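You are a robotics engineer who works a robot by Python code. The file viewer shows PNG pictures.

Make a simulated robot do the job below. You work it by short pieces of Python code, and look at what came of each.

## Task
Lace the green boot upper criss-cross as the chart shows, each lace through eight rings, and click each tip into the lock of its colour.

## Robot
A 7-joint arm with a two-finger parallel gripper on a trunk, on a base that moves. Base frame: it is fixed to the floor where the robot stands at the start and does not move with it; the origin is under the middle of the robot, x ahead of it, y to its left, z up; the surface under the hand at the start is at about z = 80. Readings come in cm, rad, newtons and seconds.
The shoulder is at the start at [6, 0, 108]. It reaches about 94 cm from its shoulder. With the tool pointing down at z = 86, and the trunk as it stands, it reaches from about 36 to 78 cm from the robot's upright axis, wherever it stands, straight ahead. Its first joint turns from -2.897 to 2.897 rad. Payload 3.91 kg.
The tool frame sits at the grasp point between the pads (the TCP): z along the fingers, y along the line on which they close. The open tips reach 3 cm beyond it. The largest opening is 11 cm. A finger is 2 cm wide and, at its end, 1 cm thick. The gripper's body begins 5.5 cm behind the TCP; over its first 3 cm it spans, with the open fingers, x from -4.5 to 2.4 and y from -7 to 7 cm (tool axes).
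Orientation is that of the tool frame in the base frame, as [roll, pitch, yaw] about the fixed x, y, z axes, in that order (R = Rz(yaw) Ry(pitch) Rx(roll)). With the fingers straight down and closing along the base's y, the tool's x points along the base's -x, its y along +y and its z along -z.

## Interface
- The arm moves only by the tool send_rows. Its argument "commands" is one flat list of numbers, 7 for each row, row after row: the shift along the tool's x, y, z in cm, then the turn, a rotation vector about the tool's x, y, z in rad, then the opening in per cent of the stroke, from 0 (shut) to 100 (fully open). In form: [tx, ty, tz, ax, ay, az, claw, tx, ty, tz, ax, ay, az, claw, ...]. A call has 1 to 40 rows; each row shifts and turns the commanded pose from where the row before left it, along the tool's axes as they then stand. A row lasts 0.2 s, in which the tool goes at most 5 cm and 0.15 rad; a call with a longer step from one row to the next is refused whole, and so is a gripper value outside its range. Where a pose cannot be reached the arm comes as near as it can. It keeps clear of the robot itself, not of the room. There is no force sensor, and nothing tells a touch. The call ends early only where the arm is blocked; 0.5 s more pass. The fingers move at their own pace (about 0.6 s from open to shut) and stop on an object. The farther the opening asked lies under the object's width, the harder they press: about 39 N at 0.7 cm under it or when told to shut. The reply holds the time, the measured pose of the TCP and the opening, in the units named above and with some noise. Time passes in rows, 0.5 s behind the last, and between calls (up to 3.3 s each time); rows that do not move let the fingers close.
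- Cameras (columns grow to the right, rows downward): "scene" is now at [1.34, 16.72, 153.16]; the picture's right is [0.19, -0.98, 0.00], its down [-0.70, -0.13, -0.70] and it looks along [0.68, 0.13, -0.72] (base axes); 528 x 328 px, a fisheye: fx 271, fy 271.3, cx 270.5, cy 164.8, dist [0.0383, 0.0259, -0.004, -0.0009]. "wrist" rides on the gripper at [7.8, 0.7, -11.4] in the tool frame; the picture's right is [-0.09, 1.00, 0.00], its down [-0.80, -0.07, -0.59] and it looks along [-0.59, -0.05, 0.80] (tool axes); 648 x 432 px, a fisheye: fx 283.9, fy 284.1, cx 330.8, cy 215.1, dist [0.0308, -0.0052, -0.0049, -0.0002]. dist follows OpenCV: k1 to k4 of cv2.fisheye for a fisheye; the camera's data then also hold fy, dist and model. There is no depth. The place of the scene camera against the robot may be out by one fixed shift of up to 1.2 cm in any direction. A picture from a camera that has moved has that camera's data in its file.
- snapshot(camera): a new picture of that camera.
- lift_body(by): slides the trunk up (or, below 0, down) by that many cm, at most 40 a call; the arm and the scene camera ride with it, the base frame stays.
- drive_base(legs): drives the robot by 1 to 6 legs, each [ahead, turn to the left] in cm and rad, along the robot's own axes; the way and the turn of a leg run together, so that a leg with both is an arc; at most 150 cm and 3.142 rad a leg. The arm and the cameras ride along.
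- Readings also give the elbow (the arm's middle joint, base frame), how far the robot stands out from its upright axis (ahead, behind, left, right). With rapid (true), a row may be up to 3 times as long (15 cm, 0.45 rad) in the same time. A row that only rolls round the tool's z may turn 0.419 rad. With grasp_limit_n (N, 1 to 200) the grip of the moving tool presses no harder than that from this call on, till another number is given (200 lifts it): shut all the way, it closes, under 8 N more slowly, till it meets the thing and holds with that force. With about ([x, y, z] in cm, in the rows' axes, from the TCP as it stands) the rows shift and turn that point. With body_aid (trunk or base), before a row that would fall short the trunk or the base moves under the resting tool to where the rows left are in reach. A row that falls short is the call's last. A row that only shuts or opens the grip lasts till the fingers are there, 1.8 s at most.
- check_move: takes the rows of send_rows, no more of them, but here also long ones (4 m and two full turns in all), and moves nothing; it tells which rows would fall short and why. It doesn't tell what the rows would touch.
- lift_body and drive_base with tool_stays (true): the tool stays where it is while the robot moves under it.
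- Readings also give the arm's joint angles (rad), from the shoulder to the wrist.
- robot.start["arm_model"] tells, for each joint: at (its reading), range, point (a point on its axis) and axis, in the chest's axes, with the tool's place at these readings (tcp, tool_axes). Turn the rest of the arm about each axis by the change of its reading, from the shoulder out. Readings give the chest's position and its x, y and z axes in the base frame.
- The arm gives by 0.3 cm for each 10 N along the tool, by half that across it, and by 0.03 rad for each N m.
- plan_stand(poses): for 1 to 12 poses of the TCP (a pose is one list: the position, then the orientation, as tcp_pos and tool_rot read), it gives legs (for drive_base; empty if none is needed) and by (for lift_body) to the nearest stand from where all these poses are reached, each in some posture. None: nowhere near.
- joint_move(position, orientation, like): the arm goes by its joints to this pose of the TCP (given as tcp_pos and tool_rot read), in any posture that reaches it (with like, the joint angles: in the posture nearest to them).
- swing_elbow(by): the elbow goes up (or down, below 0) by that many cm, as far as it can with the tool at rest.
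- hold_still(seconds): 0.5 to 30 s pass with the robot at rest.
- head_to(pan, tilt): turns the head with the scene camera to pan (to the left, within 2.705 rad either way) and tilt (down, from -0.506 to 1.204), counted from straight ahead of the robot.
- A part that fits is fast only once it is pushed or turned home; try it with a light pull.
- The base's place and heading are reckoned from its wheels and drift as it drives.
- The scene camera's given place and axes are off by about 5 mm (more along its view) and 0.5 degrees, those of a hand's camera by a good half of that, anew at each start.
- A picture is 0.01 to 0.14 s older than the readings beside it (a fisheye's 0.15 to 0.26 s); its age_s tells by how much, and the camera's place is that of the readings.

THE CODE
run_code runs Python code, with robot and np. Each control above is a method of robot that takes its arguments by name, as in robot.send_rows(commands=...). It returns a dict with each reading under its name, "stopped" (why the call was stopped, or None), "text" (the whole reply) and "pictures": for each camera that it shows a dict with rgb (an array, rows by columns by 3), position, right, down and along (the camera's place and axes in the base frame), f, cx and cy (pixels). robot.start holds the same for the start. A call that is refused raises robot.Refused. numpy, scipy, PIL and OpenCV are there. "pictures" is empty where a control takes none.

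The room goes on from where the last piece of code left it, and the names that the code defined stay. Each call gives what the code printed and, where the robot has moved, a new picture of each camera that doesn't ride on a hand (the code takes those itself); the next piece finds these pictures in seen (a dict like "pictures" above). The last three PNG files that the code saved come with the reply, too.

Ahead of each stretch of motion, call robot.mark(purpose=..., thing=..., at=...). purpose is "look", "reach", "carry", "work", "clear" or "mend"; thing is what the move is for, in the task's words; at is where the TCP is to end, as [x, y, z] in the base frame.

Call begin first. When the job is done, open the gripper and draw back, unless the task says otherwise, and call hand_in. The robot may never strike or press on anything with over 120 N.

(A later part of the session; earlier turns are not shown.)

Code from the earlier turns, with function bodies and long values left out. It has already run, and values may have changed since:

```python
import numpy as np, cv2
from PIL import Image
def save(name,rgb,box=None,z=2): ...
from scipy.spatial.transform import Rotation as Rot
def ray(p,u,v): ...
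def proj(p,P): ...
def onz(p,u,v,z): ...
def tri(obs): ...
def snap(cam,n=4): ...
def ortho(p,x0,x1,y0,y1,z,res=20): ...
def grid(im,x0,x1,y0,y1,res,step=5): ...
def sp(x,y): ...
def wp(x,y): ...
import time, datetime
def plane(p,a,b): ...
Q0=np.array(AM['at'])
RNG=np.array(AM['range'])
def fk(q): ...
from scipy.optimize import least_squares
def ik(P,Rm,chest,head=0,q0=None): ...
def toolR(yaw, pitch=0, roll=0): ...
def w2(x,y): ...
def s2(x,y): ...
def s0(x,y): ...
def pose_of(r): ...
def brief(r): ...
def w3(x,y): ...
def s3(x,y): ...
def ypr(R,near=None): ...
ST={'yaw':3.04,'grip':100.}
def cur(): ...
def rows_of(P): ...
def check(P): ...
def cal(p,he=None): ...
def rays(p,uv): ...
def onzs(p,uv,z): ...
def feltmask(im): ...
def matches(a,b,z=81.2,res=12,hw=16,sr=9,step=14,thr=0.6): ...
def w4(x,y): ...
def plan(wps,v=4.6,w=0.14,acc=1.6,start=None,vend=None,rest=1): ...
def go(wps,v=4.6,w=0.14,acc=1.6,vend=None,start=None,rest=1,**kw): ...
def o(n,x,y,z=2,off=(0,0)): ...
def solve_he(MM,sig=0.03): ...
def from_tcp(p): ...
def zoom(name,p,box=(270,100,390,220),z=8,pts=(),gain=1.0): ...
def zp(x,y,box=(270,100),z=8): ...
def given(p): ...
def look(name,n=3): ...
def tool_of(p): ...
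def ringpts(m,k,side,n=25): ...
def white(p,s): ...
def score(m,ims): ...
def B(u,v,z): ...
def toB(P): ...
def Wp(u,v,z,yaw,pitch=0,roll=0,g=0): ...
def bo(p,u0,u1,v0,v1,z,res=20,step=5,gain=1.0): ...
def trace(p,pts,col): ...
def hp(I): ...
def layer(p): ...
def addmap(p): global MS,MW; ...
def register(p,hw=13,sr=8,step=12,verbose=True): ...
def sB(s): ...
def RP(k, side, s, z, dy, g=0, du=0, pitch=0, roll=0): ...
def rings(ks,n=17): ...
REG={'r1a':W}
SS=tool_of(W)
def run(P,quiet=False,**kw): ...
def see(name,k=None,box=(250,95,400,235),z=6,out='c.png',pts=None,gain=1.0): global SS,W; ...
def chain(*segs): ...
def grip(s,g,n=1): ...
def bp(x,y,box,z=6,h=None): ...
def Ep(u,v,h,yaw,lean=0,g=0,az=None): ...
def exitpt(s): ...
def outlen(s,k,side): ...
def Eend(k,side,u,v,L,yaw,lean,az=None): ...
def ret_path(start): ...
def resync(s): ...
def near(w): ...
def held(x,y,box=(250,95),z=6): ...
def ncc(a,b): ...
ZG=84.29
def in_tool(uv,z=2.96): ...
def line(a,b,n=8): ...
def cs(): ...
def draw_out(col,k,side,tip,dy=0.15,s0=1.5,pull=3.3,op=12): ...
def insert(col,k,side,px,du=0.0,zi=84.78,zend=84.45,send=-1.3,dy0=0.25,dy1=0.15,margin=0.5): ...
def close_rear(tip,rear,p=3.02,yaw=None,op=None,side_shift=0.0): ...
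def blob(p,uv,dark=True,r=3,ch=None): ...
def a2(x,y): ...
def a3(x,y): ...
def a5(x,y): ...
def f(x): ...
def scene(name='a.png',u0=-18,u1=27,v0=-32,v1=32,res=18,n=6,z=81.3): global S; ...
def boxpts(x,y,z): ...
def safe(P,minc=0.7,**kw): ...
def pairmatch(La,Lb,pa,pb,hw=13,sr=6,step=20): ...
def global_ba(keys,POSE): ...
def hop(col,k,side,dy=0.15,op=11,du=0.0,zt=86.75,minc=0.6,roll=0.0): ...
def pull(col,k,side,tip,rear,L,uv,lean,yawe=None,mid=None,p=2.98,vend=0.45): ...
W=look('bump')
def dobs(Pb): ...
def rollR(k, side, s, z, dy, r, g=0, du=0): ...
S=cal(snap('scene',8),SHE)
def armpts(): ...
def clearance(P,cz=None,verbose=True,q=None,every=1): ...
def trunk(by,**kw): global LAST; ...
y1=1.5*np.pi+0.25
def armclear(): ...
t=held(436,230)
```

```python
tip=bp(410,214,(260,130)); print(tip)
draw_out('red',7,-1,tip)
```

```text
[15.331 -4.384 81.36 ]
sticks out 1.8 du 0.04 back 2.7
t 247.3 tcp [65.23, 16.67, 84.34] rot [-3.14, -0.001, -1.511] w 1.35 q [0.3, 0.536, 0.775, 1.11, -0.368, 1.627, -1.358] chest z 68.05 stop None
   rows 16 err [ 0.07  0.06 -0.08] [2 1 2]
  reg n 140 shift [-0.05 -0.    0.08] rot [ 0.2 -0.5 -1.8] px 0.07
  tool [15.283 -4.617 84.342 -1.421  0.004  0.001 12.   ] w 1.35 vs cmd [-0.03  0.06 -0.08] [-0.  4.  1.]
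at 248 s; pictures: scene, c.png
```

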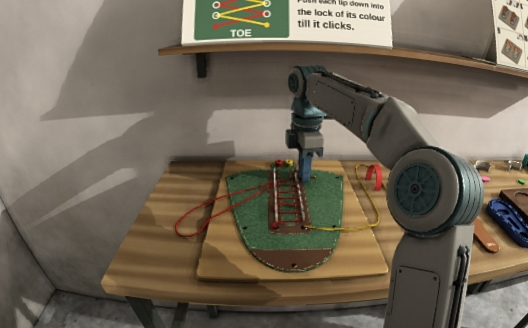

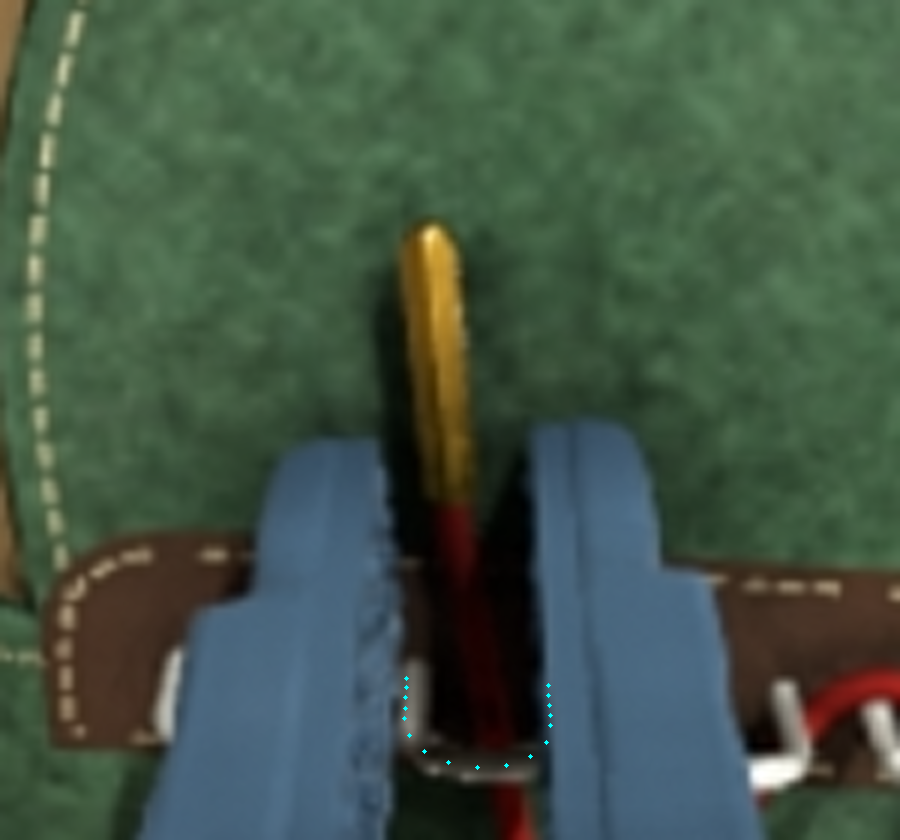

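```python
tip=bp(429,220,(250,95)); rear=bp(452,503,(250,95)); print(tip,rear)
P=pull('red',7,-1,tip,rear,54.0,(-7,-21),1.15,yawe=-2.0,mid=[Ep(14,-7.3,0.7,-1.47),Ep(7,-11.5,3,-1.58,0.1),Ep(-2,-17,20,-1.75,0.5)])
if safe(P): scene(u0=-8,u1=24,v0=-18,v1=14,res=30,n=8); armclear()
```

```text
[15.751 -7.703 81.36 ] [15.384 -4.8   81.36 ]
grip at [15.377 -4.747 84.31  -1.445  0.     0.    12.   ]
every row is in reach
  clearance (2.04, 7, 'hand', 2.04, 'arm', 2.04, 'ikerr', 0.0, [11.5, -10.2, 85.5]) table 5.9
t 253.7 tcp [38.68, 2.06, 129.3] rot [-2.004, 0.134, -2.011] w 0.44 q [0.948, -0.194, 0.278, 0.737, 0.391, 1.47, -1.592] chest z 68.09 stop None
   rows 26 err [ 0.15 -0.5   0.11] [-2 -6 -9]
  elbow [-40.4  -7.8 106.1] upper arm to table 15.9 wrist [-27.7 -16.1 137.8]
at 255 s; pictures: scene, a.png
```

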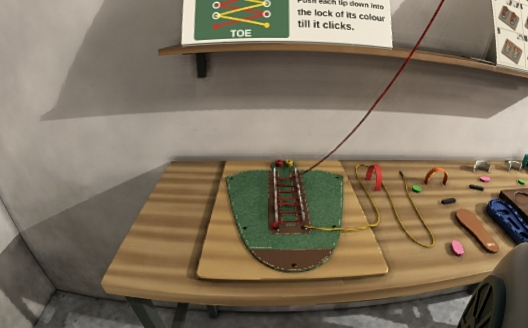

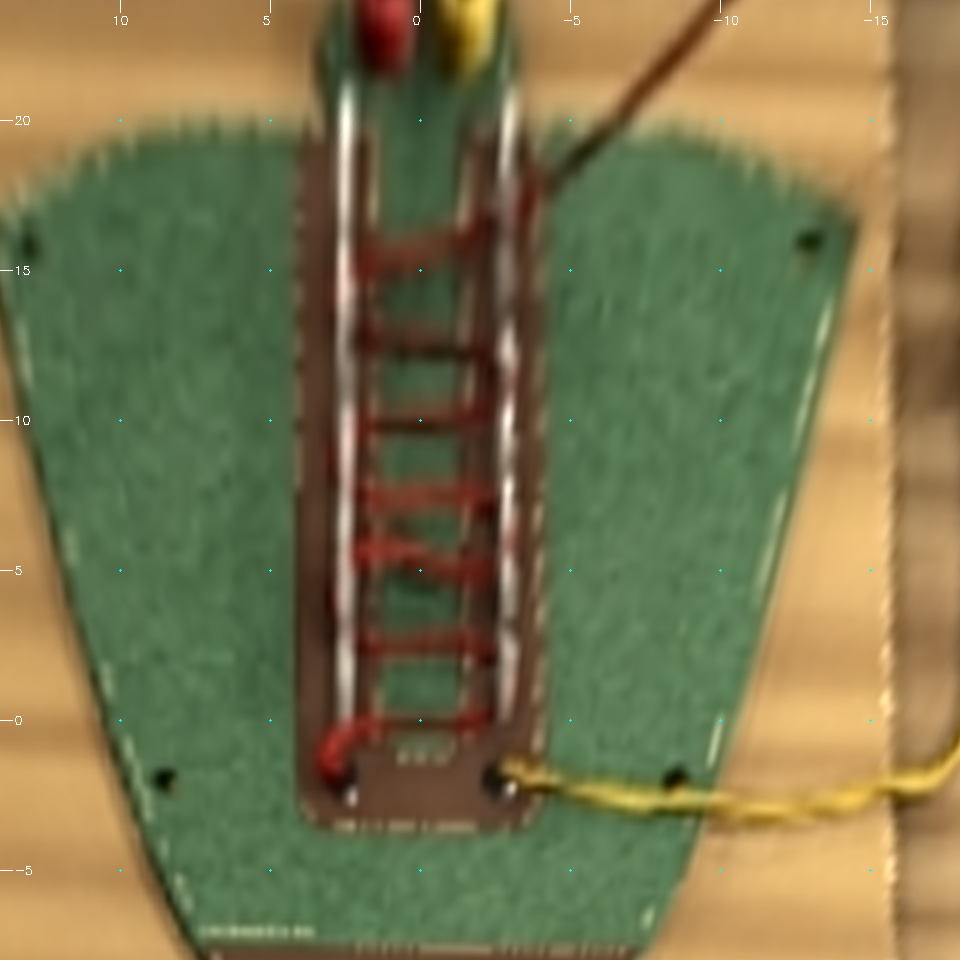

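```python
robot.mark(purpose='carry',thing='red lace tip to the eighth left ring',at=list(RP(8,1,-3.55,86.1,0.25)[:3]))
y1=-1.5*np.pi-0.25
P2=plan([Ep(-7,-24,33,-2.8,0.75),Ep(0,-24.5,20,-3.7,0.35),Ep(5,-19.5,10,-4.5,0.12),Ep(10.3,-12,2.9,-4.9,0.08),Ep(15.3,-5.2,2.12,y1),RP(8,1,-3.55,86.1,0.25)-[0,0,0,2*np.pi,0,0,0]],start=cs(),rest=2)
if safe(P2,minc=0.5):
    ST['yaw']+=2*np.pi
    see('red8a',8,box=(250,80,450,235),z=5); scene(); zoom('b.png',S,(220,40,380,140),6,[B(12.8,v,111.15) for v in range(-16,10,2)],1.4); armclear()
```

```text
every row is in reach
  clearance (0.78, 25, 'hand', 0.78, 'arm', 0.78, 'ikerr', 0.0, [13.3, -7.6, 86.5]) table 4.4
t 260.9 tcp [66.84, 20.19, 86.0] rot [-3.141, -0.001, 1.234] w 0.44 q [0.209, 0.632, 0.864, 0.937, -0.471, 1.738, 2.264] chest z 68.05 stop None
   rows 30 err [ 0.03 -0.13 -0.1 ] [5 1 1]
  reg n 136 shift [0.04 0.29 0.02] rot [-0.6  0.7 -1.6] px 0.17
  tool [16.68  -0.766 86.037  1.326  0.002  0.     0.   ] w 0.44 vs cmd [ 0.06  0.07 -0.06] [5. 2. 0.]
  elbow [-14.6 -14.1  97.3] upper arm to table 2.4 wrist [ 16.7  -0.9 106.5]
at 261 s; pictures: scene, c.png, a.png, b.png
```

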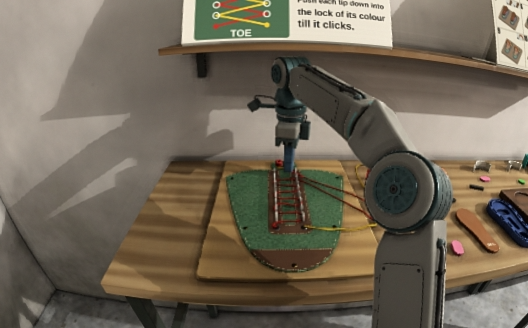

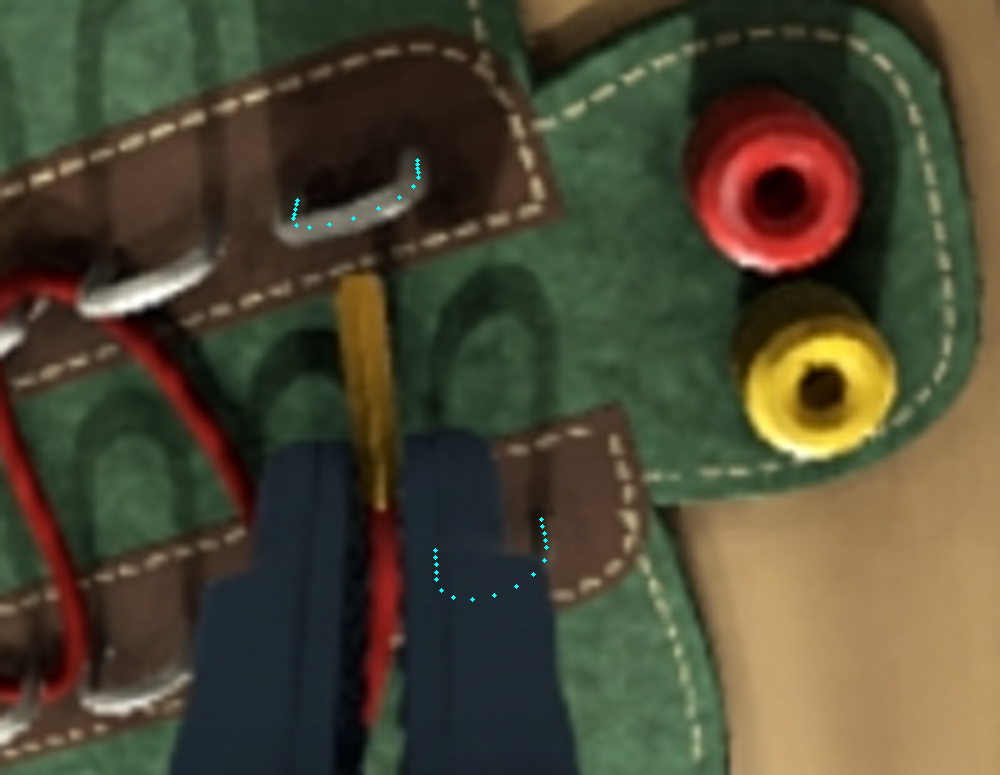

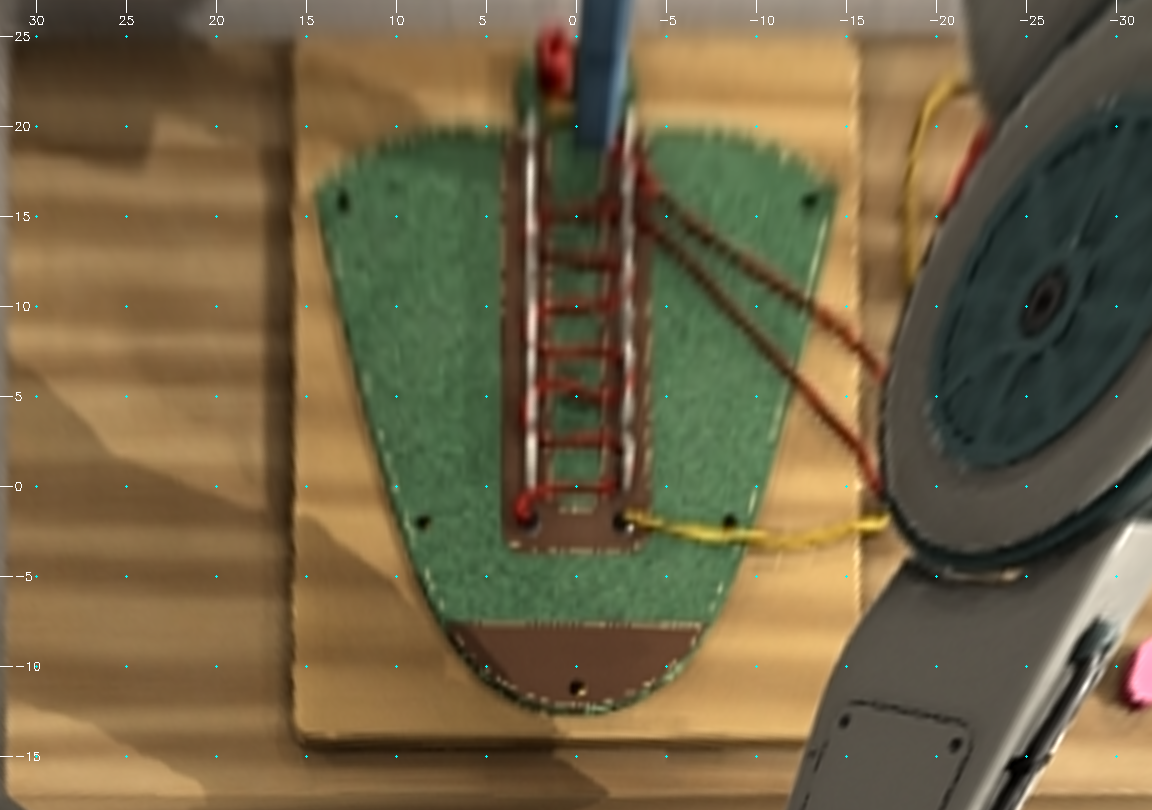

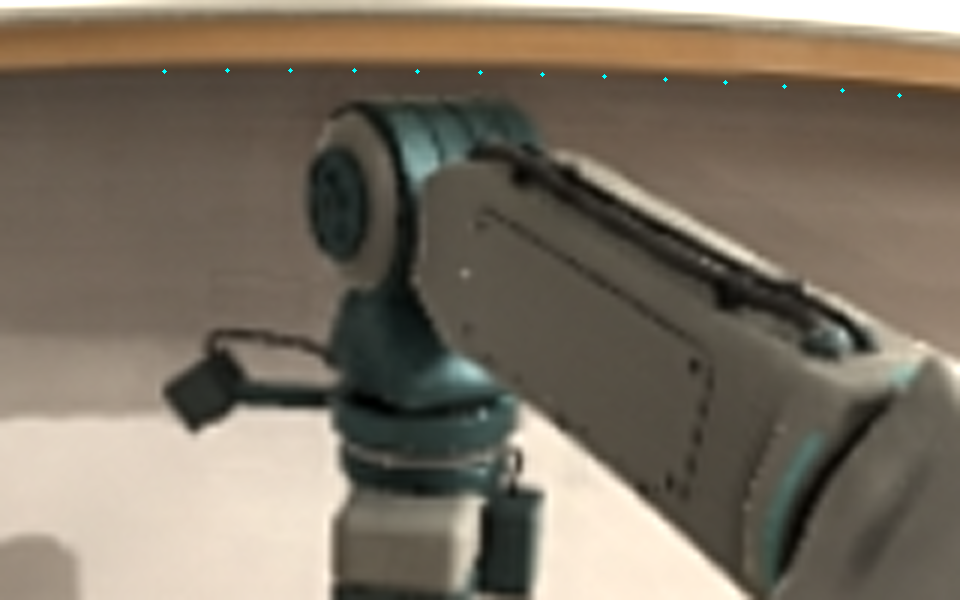

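```python
addmap(W); t=in_tool(zp(360,272,(250,80),5)); print(t)
LOCKV={'r':[(W,*zp(781,189,(250,80),5))],'y':[(W,*zp(822,381,(250,80),5))]}
if trunk(3,tool_stays=True):
    armclear(); LAST=robot.hold_still(seconds=0.5); see('red8a2',8,out='a.png')
    insert('red',8,1,t[0]); armclear()
```

```text
[2.962 0.015 2.96 ]
t 262.1 tcp [66.79, 20.15, 86.11] rot [-3.141, -0.001, 1.234] w 0.44 q [0.255, 0.628, 0.89, 1.045, -0.475, 1.655, 2.286] chest z 70.9 stop None
  elbow [-15.  -15.1 100.3] upper arm to table 4.4 wrist [ 16.6  -0.9 106.6]
  reg n 145 shift [0.04 0.3  0.02] rot [ 0.3  0.7 -1.3] px 0.11
  tool [16.703 -0.777 86.074  1.326  0.003  0.     0.   ] w 0.44 vs cmd [ 0.08  0.06 -0.03] [5. 3. 0.]
t 264.1 tcp [67.71, 22.26, 84.33] rot [-3.136, 0.002, 1.325] w 0.44 q [0.206, 0.667, 0.885, 1.033, -0.496, 1.641, 2.234] chest z 70.9 stop None
   rows 7 err [ 0.02 -0.14 -0.12] [-4 -2  6]
  reg n 159 shift [-0.13  0.28  0.15] rot [ 0.5  0.3 -1.1] px 0.1
  tool [17.337  1.288 84.499  1.416 -0.001  0.004  0.   ] w 0.44 vs cmd [ 0.03 -0.03  0.05] [-4. -1.  4.]
  elbow [-13.7 -14.1  99.3] upper arm to table 3.5 wrist [ 17.4   1.2 104.9]
at 264 s; pictures: scene, a.png, c.png
```

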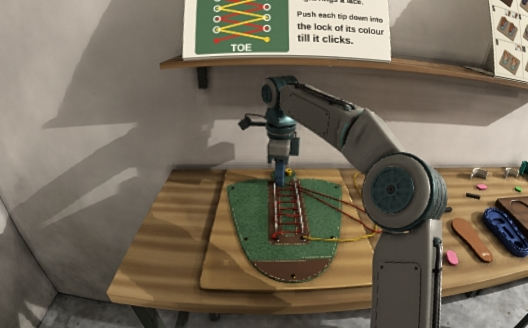

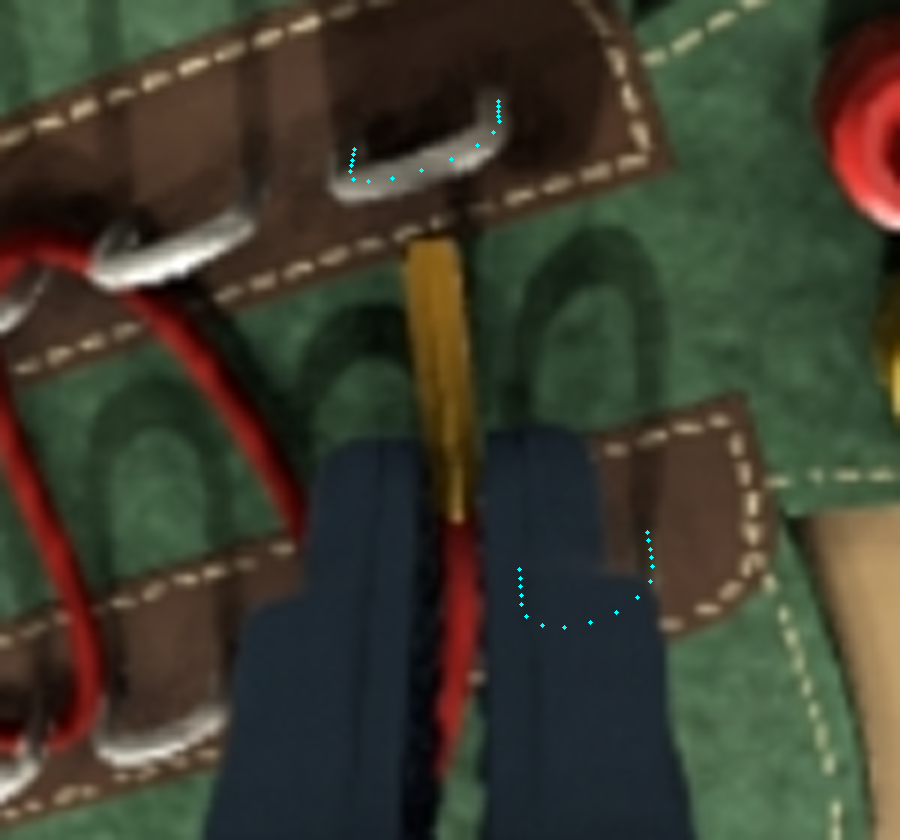

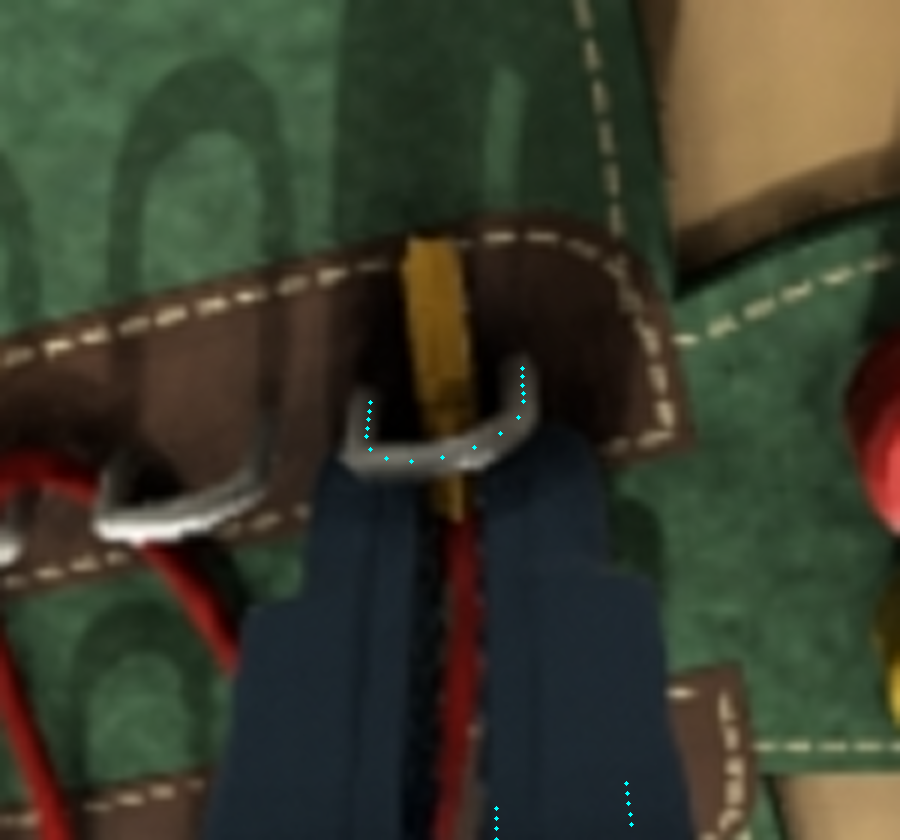

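```python
J3=[None]
def ik(P,Rm,chest,head=0,q0=None):
    Rc=Rot.from_euler('z',head).as_matrix(); Pl=Rc.T@(np.array(P)-chest); Rl=Rc.T@Rm
    q0=Q0 if q0 is None else np.clip(q0,RNG[:,0]+1e-3,RNG[:,1]-1e-3); j3=J3[0] or 0.0
    def f(q):
        p,R,_,_=fk(q); return np.r_[p-Pl,30*Rot.from_matrix(R@Rl.T).as_rotvec(),0.3*(q[2]-j3),0.01*(q-q0)]
    s=least_squares(f,q0,bounds=(RNG[:,0],RNG[:,1])); p,R,pts,_=fk(s.x)
    return s.x,np.linalg.norm(s.fun[:6]),pts@Rc.T+chest
J3[0]=0.75
hop('red',8,1,zt=86.15); armclear()
zoom('a.png',W,(380,110,500,250),7)
```

```text
clearance (1.1, 3, 'hand', 1.1, 'arm', 1.1, 'ikerr', 0.0, [17.5, 2.4, 86.1]) table 3.1
t 266.3 tcp [68.37, 24.68, 85.87] rot [-3.136, 0.002, 1.325] w 1.45 q [0.106, 0.7, 0.855, 0.913, -0.51, 1.709, 2.253] chest z 70.9 stop None
   rows 9 err [-0.01 -0.49 -0.08] [-4 -2  6]
  reg n 153 shift [0.01 0.15 0.01] rot [-0.1  0.3 -2.1] px 0.1
  tool [17.793  4.05  85.859  1.416 -0.     0.006 13.   ] w 1.45 vs cmd [ 0.06 -0.08 -0.09] [-4. -0.  6.]
  elbow [-12.6 -11.8  98.4] upper arm to table 2.7 wrist [ 17.9   3.8 106.3]
at 266 s; pictures: scene, c.png, a.png
```

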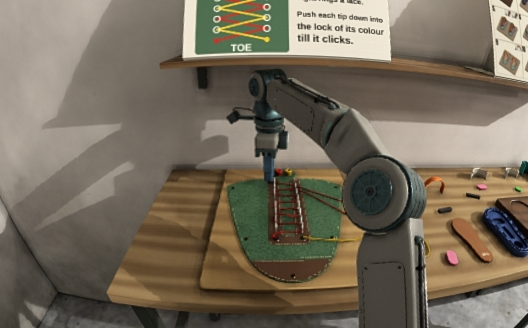

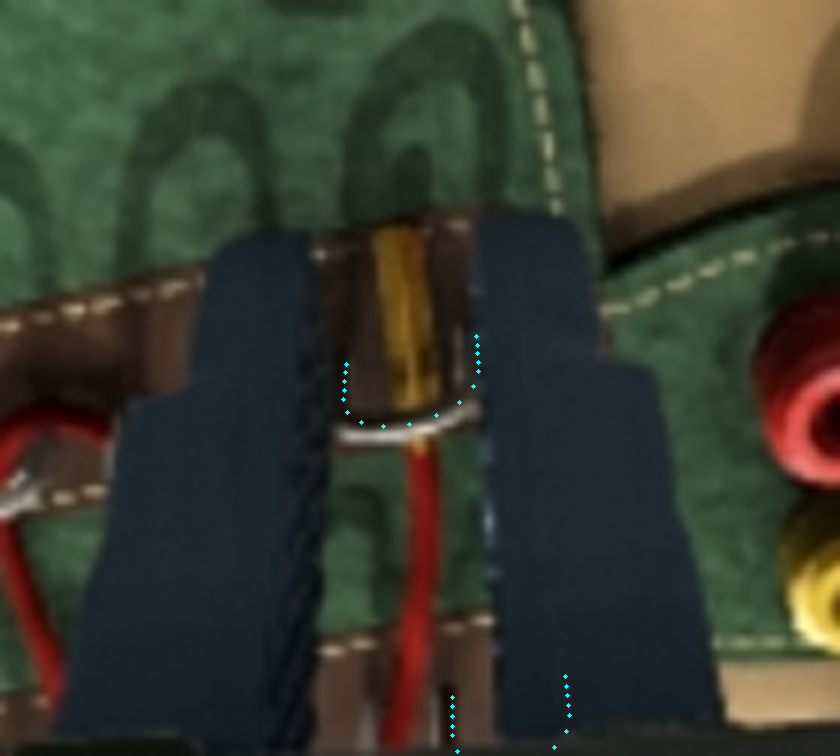

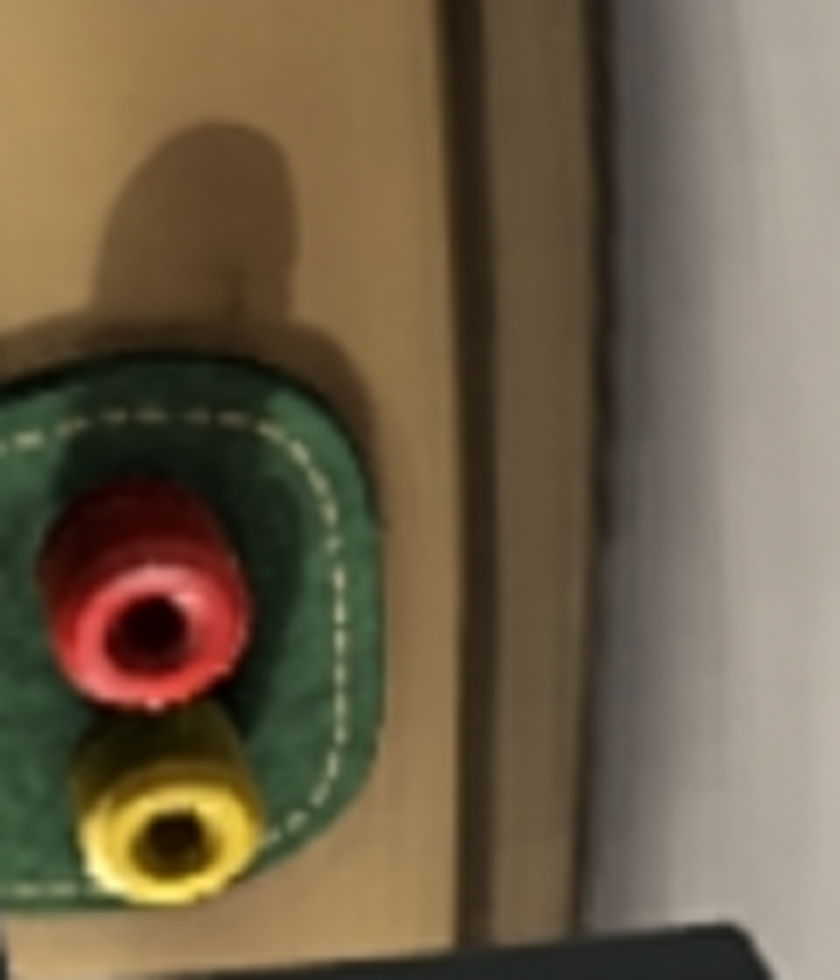

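```python
WC=W
def lockmodel(c,zt,r=0.95,rf=0.6,rh=0.31,df=0.3):
    a=np.linspace(0,2*np.pi,16,endpoint=False); C=lambda rr,z: np.array([B(c[0]+rr*np.cos(t),c[1]+rr*np.sin(t),z) for t in a])
    return np.vstack([C(r,zt),C(rh,zt-df),C(r,81.12)])
LOCKV['r'].append((WC,*zp(152,628,(380,110),7))); LOCKV['y'].append((WC,*zp(171,838,(380,110),7)))
ims=[]
for n in ('red7a','red7c','red5a'):
    p=REG[n]; uv=proj(p,B(22,0,82)); b=(int(uv[0])-45,int(uv[1])-50); print(n,b); ims.append(zoom(None,p,(b[0],b[1],b[0]+80,b[1]+110),6))
Image.fromarray(np.hstack(ims)).save('a.png')
print(toB(tri(LOCKV['r'])[0]),toB(tri(LOCKV['y'])[0]))
```

```text
red7a (156, 98)
red7c (186, 170)
red5a (95, 91)
[22.094  1.416 82.47 ] [22.036 -0.939 82.719]
at 266 s; pictures: a.png
```

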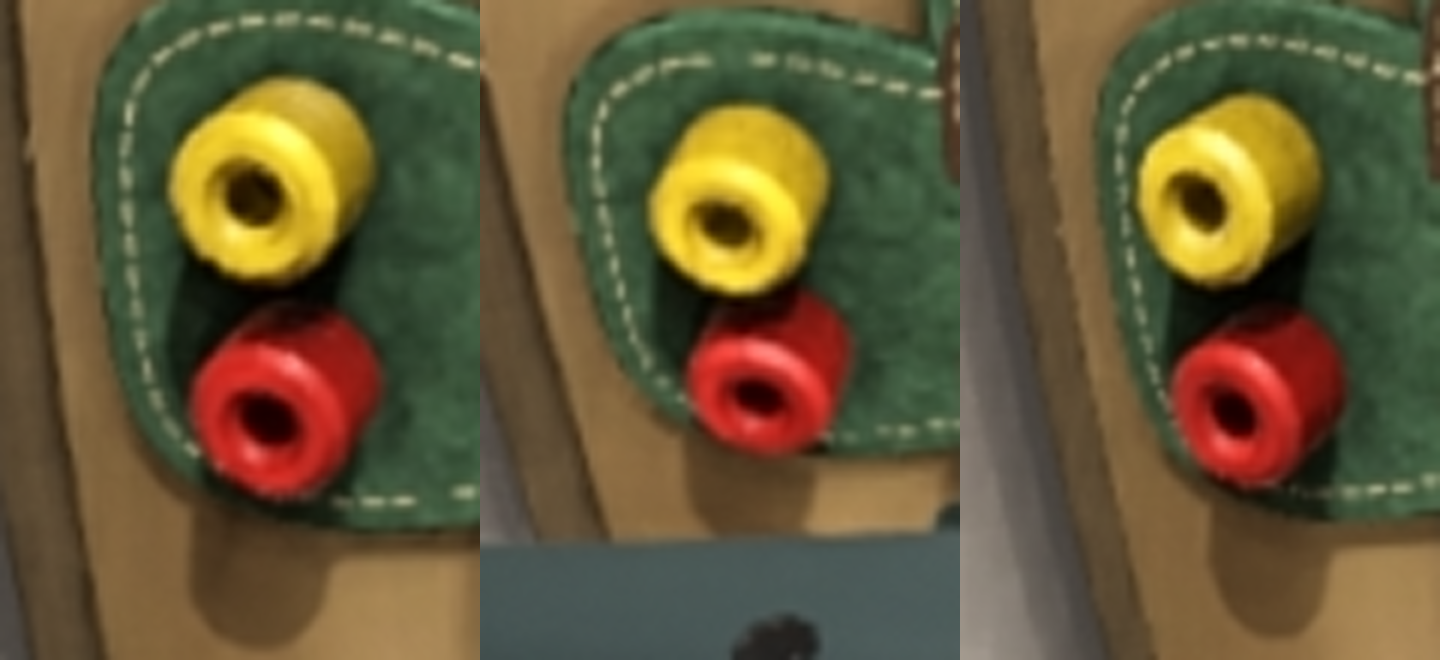

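```python
for n,b,off,ys,rs in [('red7a',(156,98),0,(254,193),(270,419)),('red7c',(186,170),480,(727,224),(760,396)),('red5a',(95,91),960,(1201,199),(1234,411))]:
    LOCKV['y'].append((REG[n],*zp(ys[0]-off,ys[1],b,6))); LOCKV['r'].append((REG[n],*zp(rs[0]-off,rs[1],b,6)))
LK={}
for c in 'ry':
    X,res=tri(LOCKV[c]); LK[c]=toB(X); print(c,LK[c],res)
pts=np.vstack([lockmodel(LK[c],LK[c][2]+0.25,0.85,0.55,0.3,0.25) for c in 'ry'])
Image.fromarray(np.hstack([zoom(None,REG['red7a'],(156,98,236,208),8,pts),zoom(None,WC,(375,140,455,250),8,pts)])).save('a.png')
```

```text
r [22.115  1.263 82.187] [array([-0.6,  0.9]), array([-0.1, -0.6]), array([-0.4,  0.1]), array([-0.5, -0.1]), array([0.3, 0.2])]
y [22.115 -1.337 82.172] [array([-0.3,  1.6]), array([ 0.4, -0.9]), array([-0.3,  0.2]), array([-0.4, -0.2]), array([0.6, 0.5])]
at 266 s; pictures: a.png
```

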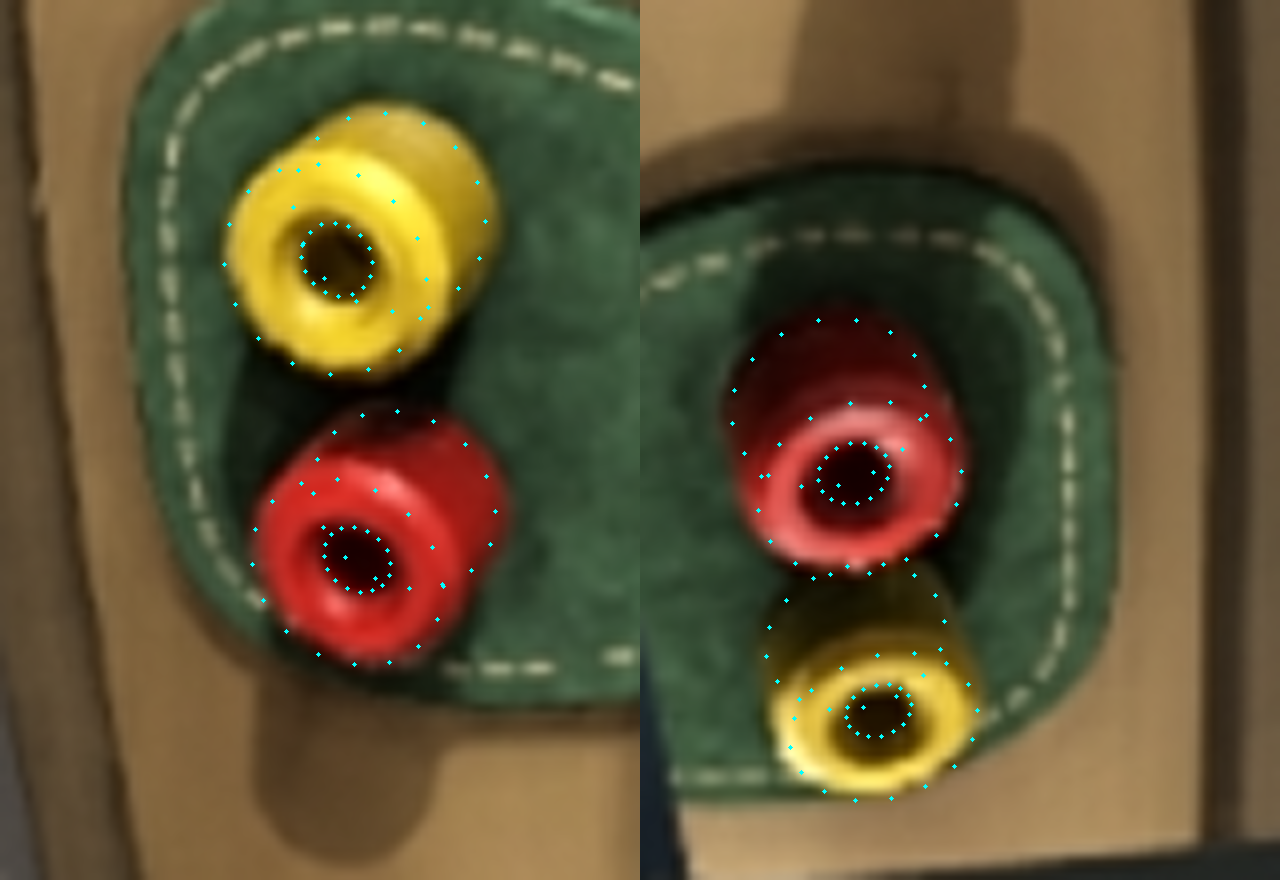

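```python
W=WC; tip=bp(396,226,(260,130)); print(tip)
resync(SS); J3[0]=0.4
E=Eend(8,1,17.5,51.5,49.6,1.45,1.15)
robot.mark(purpose='work',thing='pull the red lace through the eighth left ring',at=list(E[:3]))
A=plan([RP(8,1,1.5,ZG+0.03,0.15,12,0.03)],v=1.1,start=SS,rest=2); G=grip(A[-1],0,2)
C=plan([Ep(17.3,6.5,0.6,1.45),Ep(14,13,1.5,1.5,0.15),Ep(11.5,23,3,1.5,0.5),Ep(13,38,6,1.5,0.9),E],start=G[-1],v=4,vend=0.45,rest=2)
print(sB(E))
if safe(chain(A,G,C)): scene(u0=-8,u1=28,v0=-14,v1=36,res=22,n=8); armclear()
```

```text
[17.741  4.202 81.36 ]
[15.504 50.088 92.574  1.882  0.845 -0.907  0.   ]
every row is in reach
  clearance (1.34, 0, 'hand', 1.39, 'arm', 1.34, 'ikerr', 0.0, [17.8, 4.0, 85.9]) table 3.7
t 272.2 tcp [70.33, 70.93, 92.57] rot [2.23, -0.847, 1.79] w 0.43 q [-0.719, 0.759, 0.342, 0.81, -0.466, 0.463, 2.786] chest z 71.1 stop None
   rows 26 err [-0.05 -0.2  -0.  ] [ 0  2 -4]
  elbow [-18.    8.   96.2] upper arm to table 4.3 wrist [  2.9  35.9 101. ]
at 272 s; pictures: scene, a.png
```

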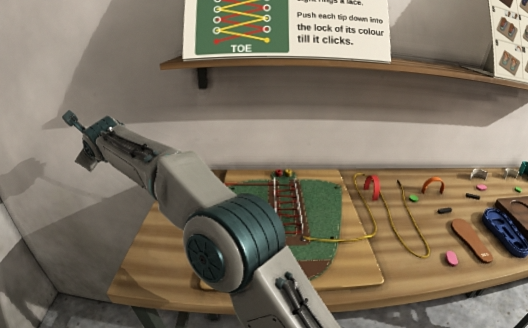

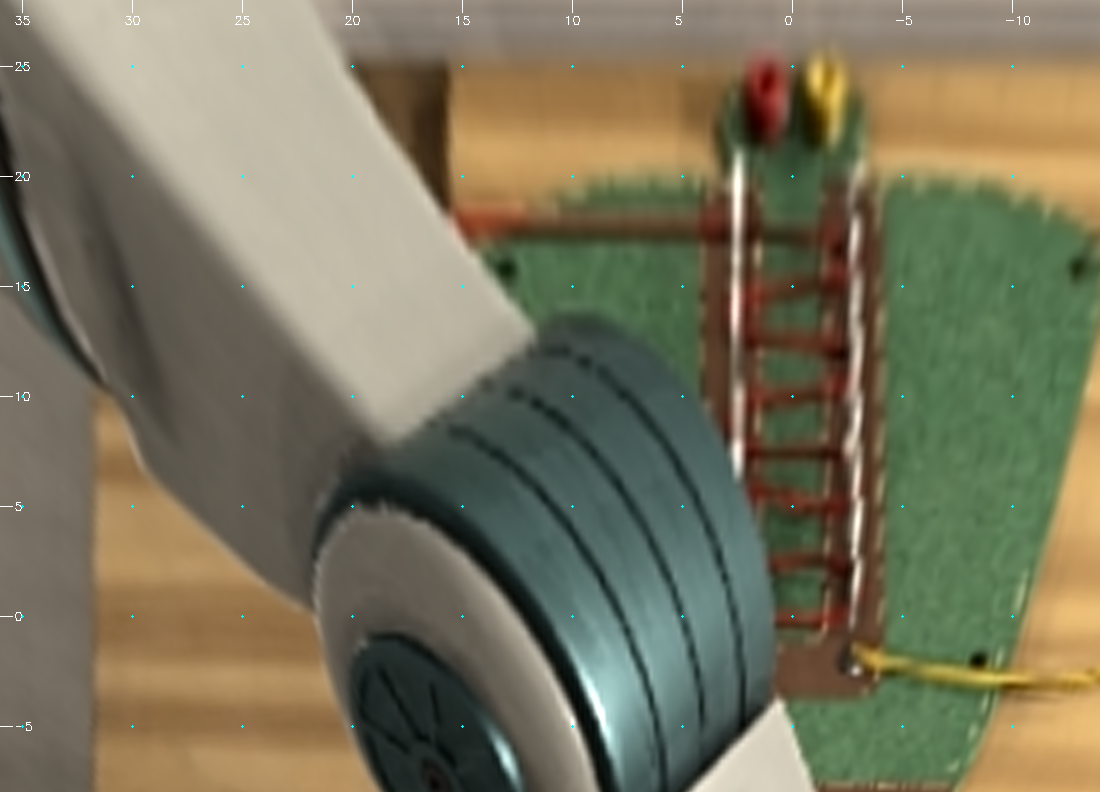

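```python
robot.mark(purpose='carry',thing='park the red lace tip beside the board',at=list(B(11,29.3,83.45)))
P1=plan([Ep(15,41,6,1.5,0.9)],start=cs(),rest=0)
s=P1[-1].copy(); s[2]+=13
mk=lambda st: plan([Ep(12,31,10,1.5,0.6),Ep(9,20.5,2.2,1.5,0.15),Wp(9.6,23,84.1,1.5),Wp(10.5,29.3,83.5,1.48)],start=st,v=4,rest=2)
J3[0]=0.2
if clearance(mk(s),cz=84)>0.7 and safe(P1,quiet=True) and trunk(13):
    if safe(mk(cs())):
        W=look('red_park'); SS=tool_of(W); zoom('c.png',W,(200,60,460,256),4); print(sB(SS))
```

```text
clearance (2.26, 2, 'hand', 2.26, 'arm', 8.11, 'ikerr', 0.0, [12.5, 37.7, 100.2]) table 11.5
every row is in reach
  clearance (4.69, 0, 'hand', 7.43, 'arm', 13.79, 'ikerr', 0.0, [15.5, 50.1, 92.6]) table 4.7
t 276.2 tcp [67.13, 61.22, 102.63] rot [2.442, -0.622, 1.649] w 0.43 q [-0.55, 0.546, 0.414, 1.157, -0.407, 0.592, 2.658] chest z 84.18 stop None
every row is in reach
  clearance (2.26, 2, 'hand', 2.26, 'arm', 8.11, 'ikerr', 0.0, [12.5, 37.7, 100.2]) table 11.6
t 279.4 tcp [63.55, 50.72, 83.48] rot [3.141, 0.004, 1.387] w 0.43 q [-0.497, 0.805, 0.417, 1.033, -0.307, 1.36, 2.512] chest z 84.07 stop None
   rows 14 err [ 0.06 -0.17 -0.02] [-1 -4 -1]
[10.588 29.053 83.389  1.479 -0.005 -0.001  0.   ]
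at 279 s; pictures: scene, c.png
```

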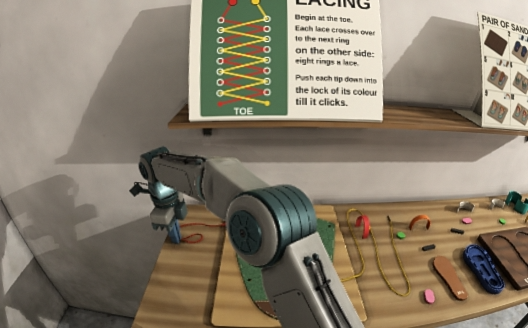

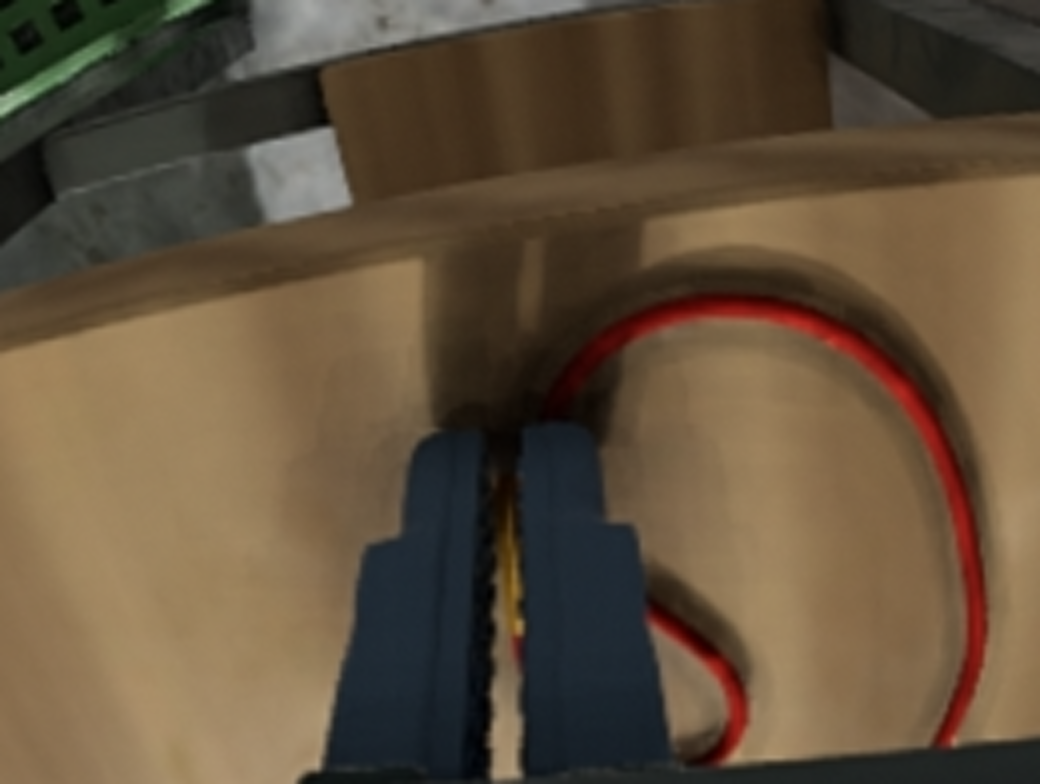

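```python
A=plan([Wp(9,29.3,83.9,1.55),Wp(7.4,29.2,83.4,1.6)],v=1.5,start=cs(),rest=1)
O=grip(A[-1],14,2)
run(chain(A,O),quiet=True)
robot.mark(purpose='clear',thing='red lace tip',at=list(B(4,24,89)))
go([Wp(7.2,28.8,85.5,1.6,0,0,16),Wp(4,24,89,1.7,0,0,20)],v=3,start=cs(),rest=2)
W=register(look('red_park2')); REG['red_park2']=W; SS=tool_of(W); save('c.png',W['rgb'],None,1.8); Image.fromarray(bo(W,-2,28,8,35,80.2,30)).save('a.png')
```

```text
t 282.5 tcp [56.43, 46.0, 89.09] rot [3.135, -0.001, 1.61] w 2.13 q [-0.384, 0.518, 0.48, 1.382, -0.244, 1.293, 2.304] chest z 84.07 stop None
   rows 7 err [-0.1  -0.21  0.09] [ 2  1 -7]
register: only 0 matches
at 282 s; pictures: scene, c.png, a.png
```

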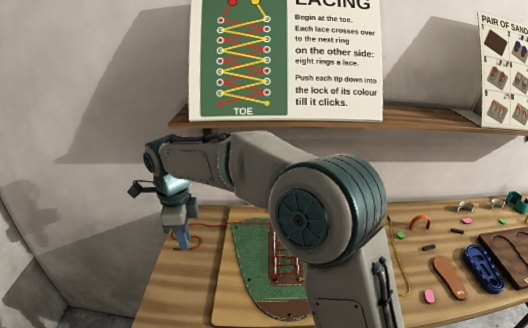

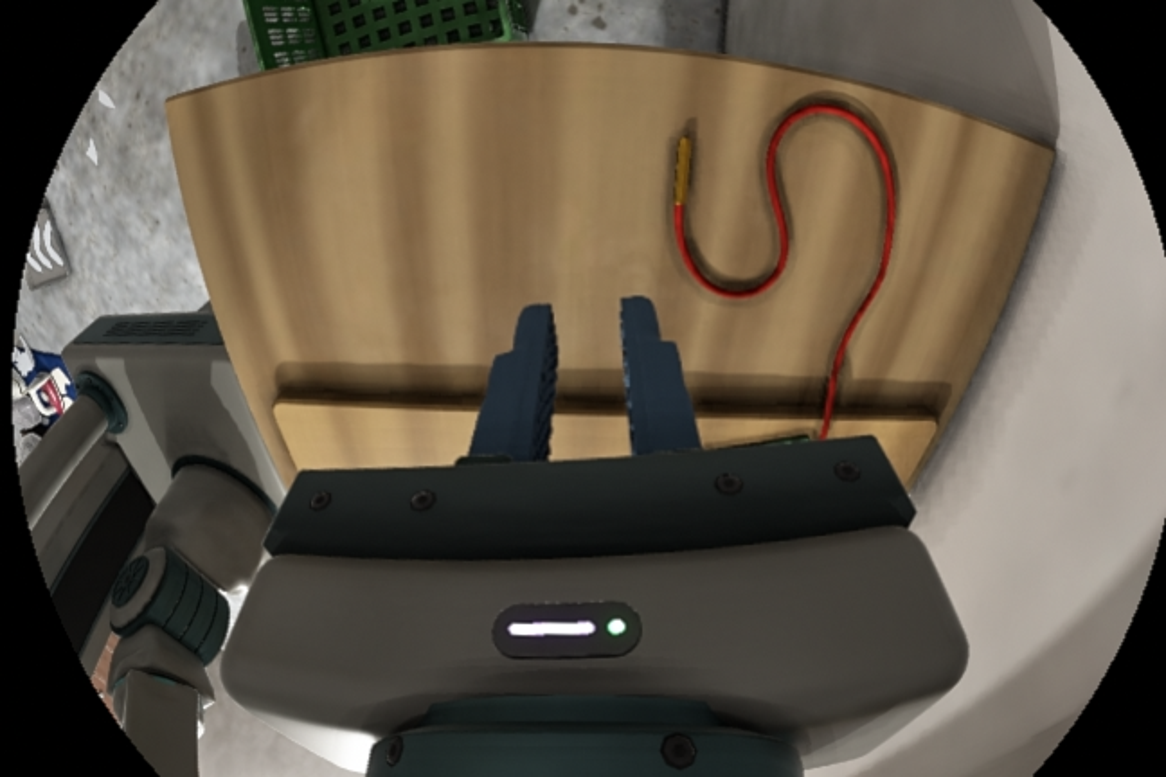

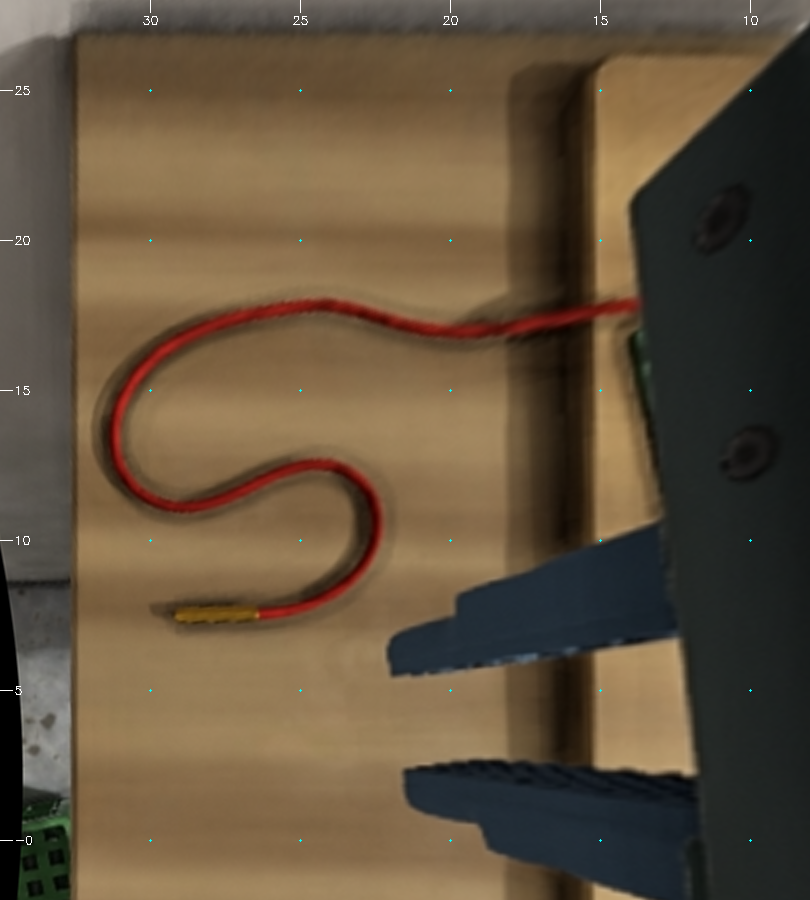

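```python
import inspect
s_=snap('scene',6); Image.fromarray(cv2.resize(s_['rgb'].astype(np.uint8),None,fx=2.5,fy=2.5,interpolation=cv2.INTER_CUBIC)).save('a.png')
scene('b.png',-18,27,-42,34,14,z=80.3)
w_=snap('wrist',4); Image.fromarray(cv2.resize(w_['rgb'].astype(np.uint8),None,fx=2,fy=2,interpolation=cv2.INTER_CUBIC)).save('c.png')
print(LAST.get('text'))
print(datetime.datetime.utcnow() if hasattr(datetime,'datetime') else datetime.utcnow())
```

```text
t: 282.5
tcp_pos: [56.43, 46.0, 89.09]
tool_rot: [3.135, -0.001, 1.61]
width: 2.13
joint angles: [-0.384, 0.518, 0.48, 1.382, -0.244, 1.293, 2.304]
elbow: [30.97, 22.73, 115.23]
joints allow a turn about the tool's z of: [0.873, -5.934]
trunk travel left (down, up): [-28.6, 32.4]
robot x, y, heading: [4.49, 15.35, -0.103]
stands out: [54.4, 25.3, 46.1, 25.8]
chest position: [4.41, 15.42, 84.07]
chest axes: [[0.9944, -0.106, -0.0002], [0.106, 0.9944, -0.0002], [0.0002, 0.0002, 1.0]]
head pan, tilt: [0.0, 0.499]
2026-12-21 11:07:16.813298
at 282 s; pictures: a.png, b.png, c.png
```

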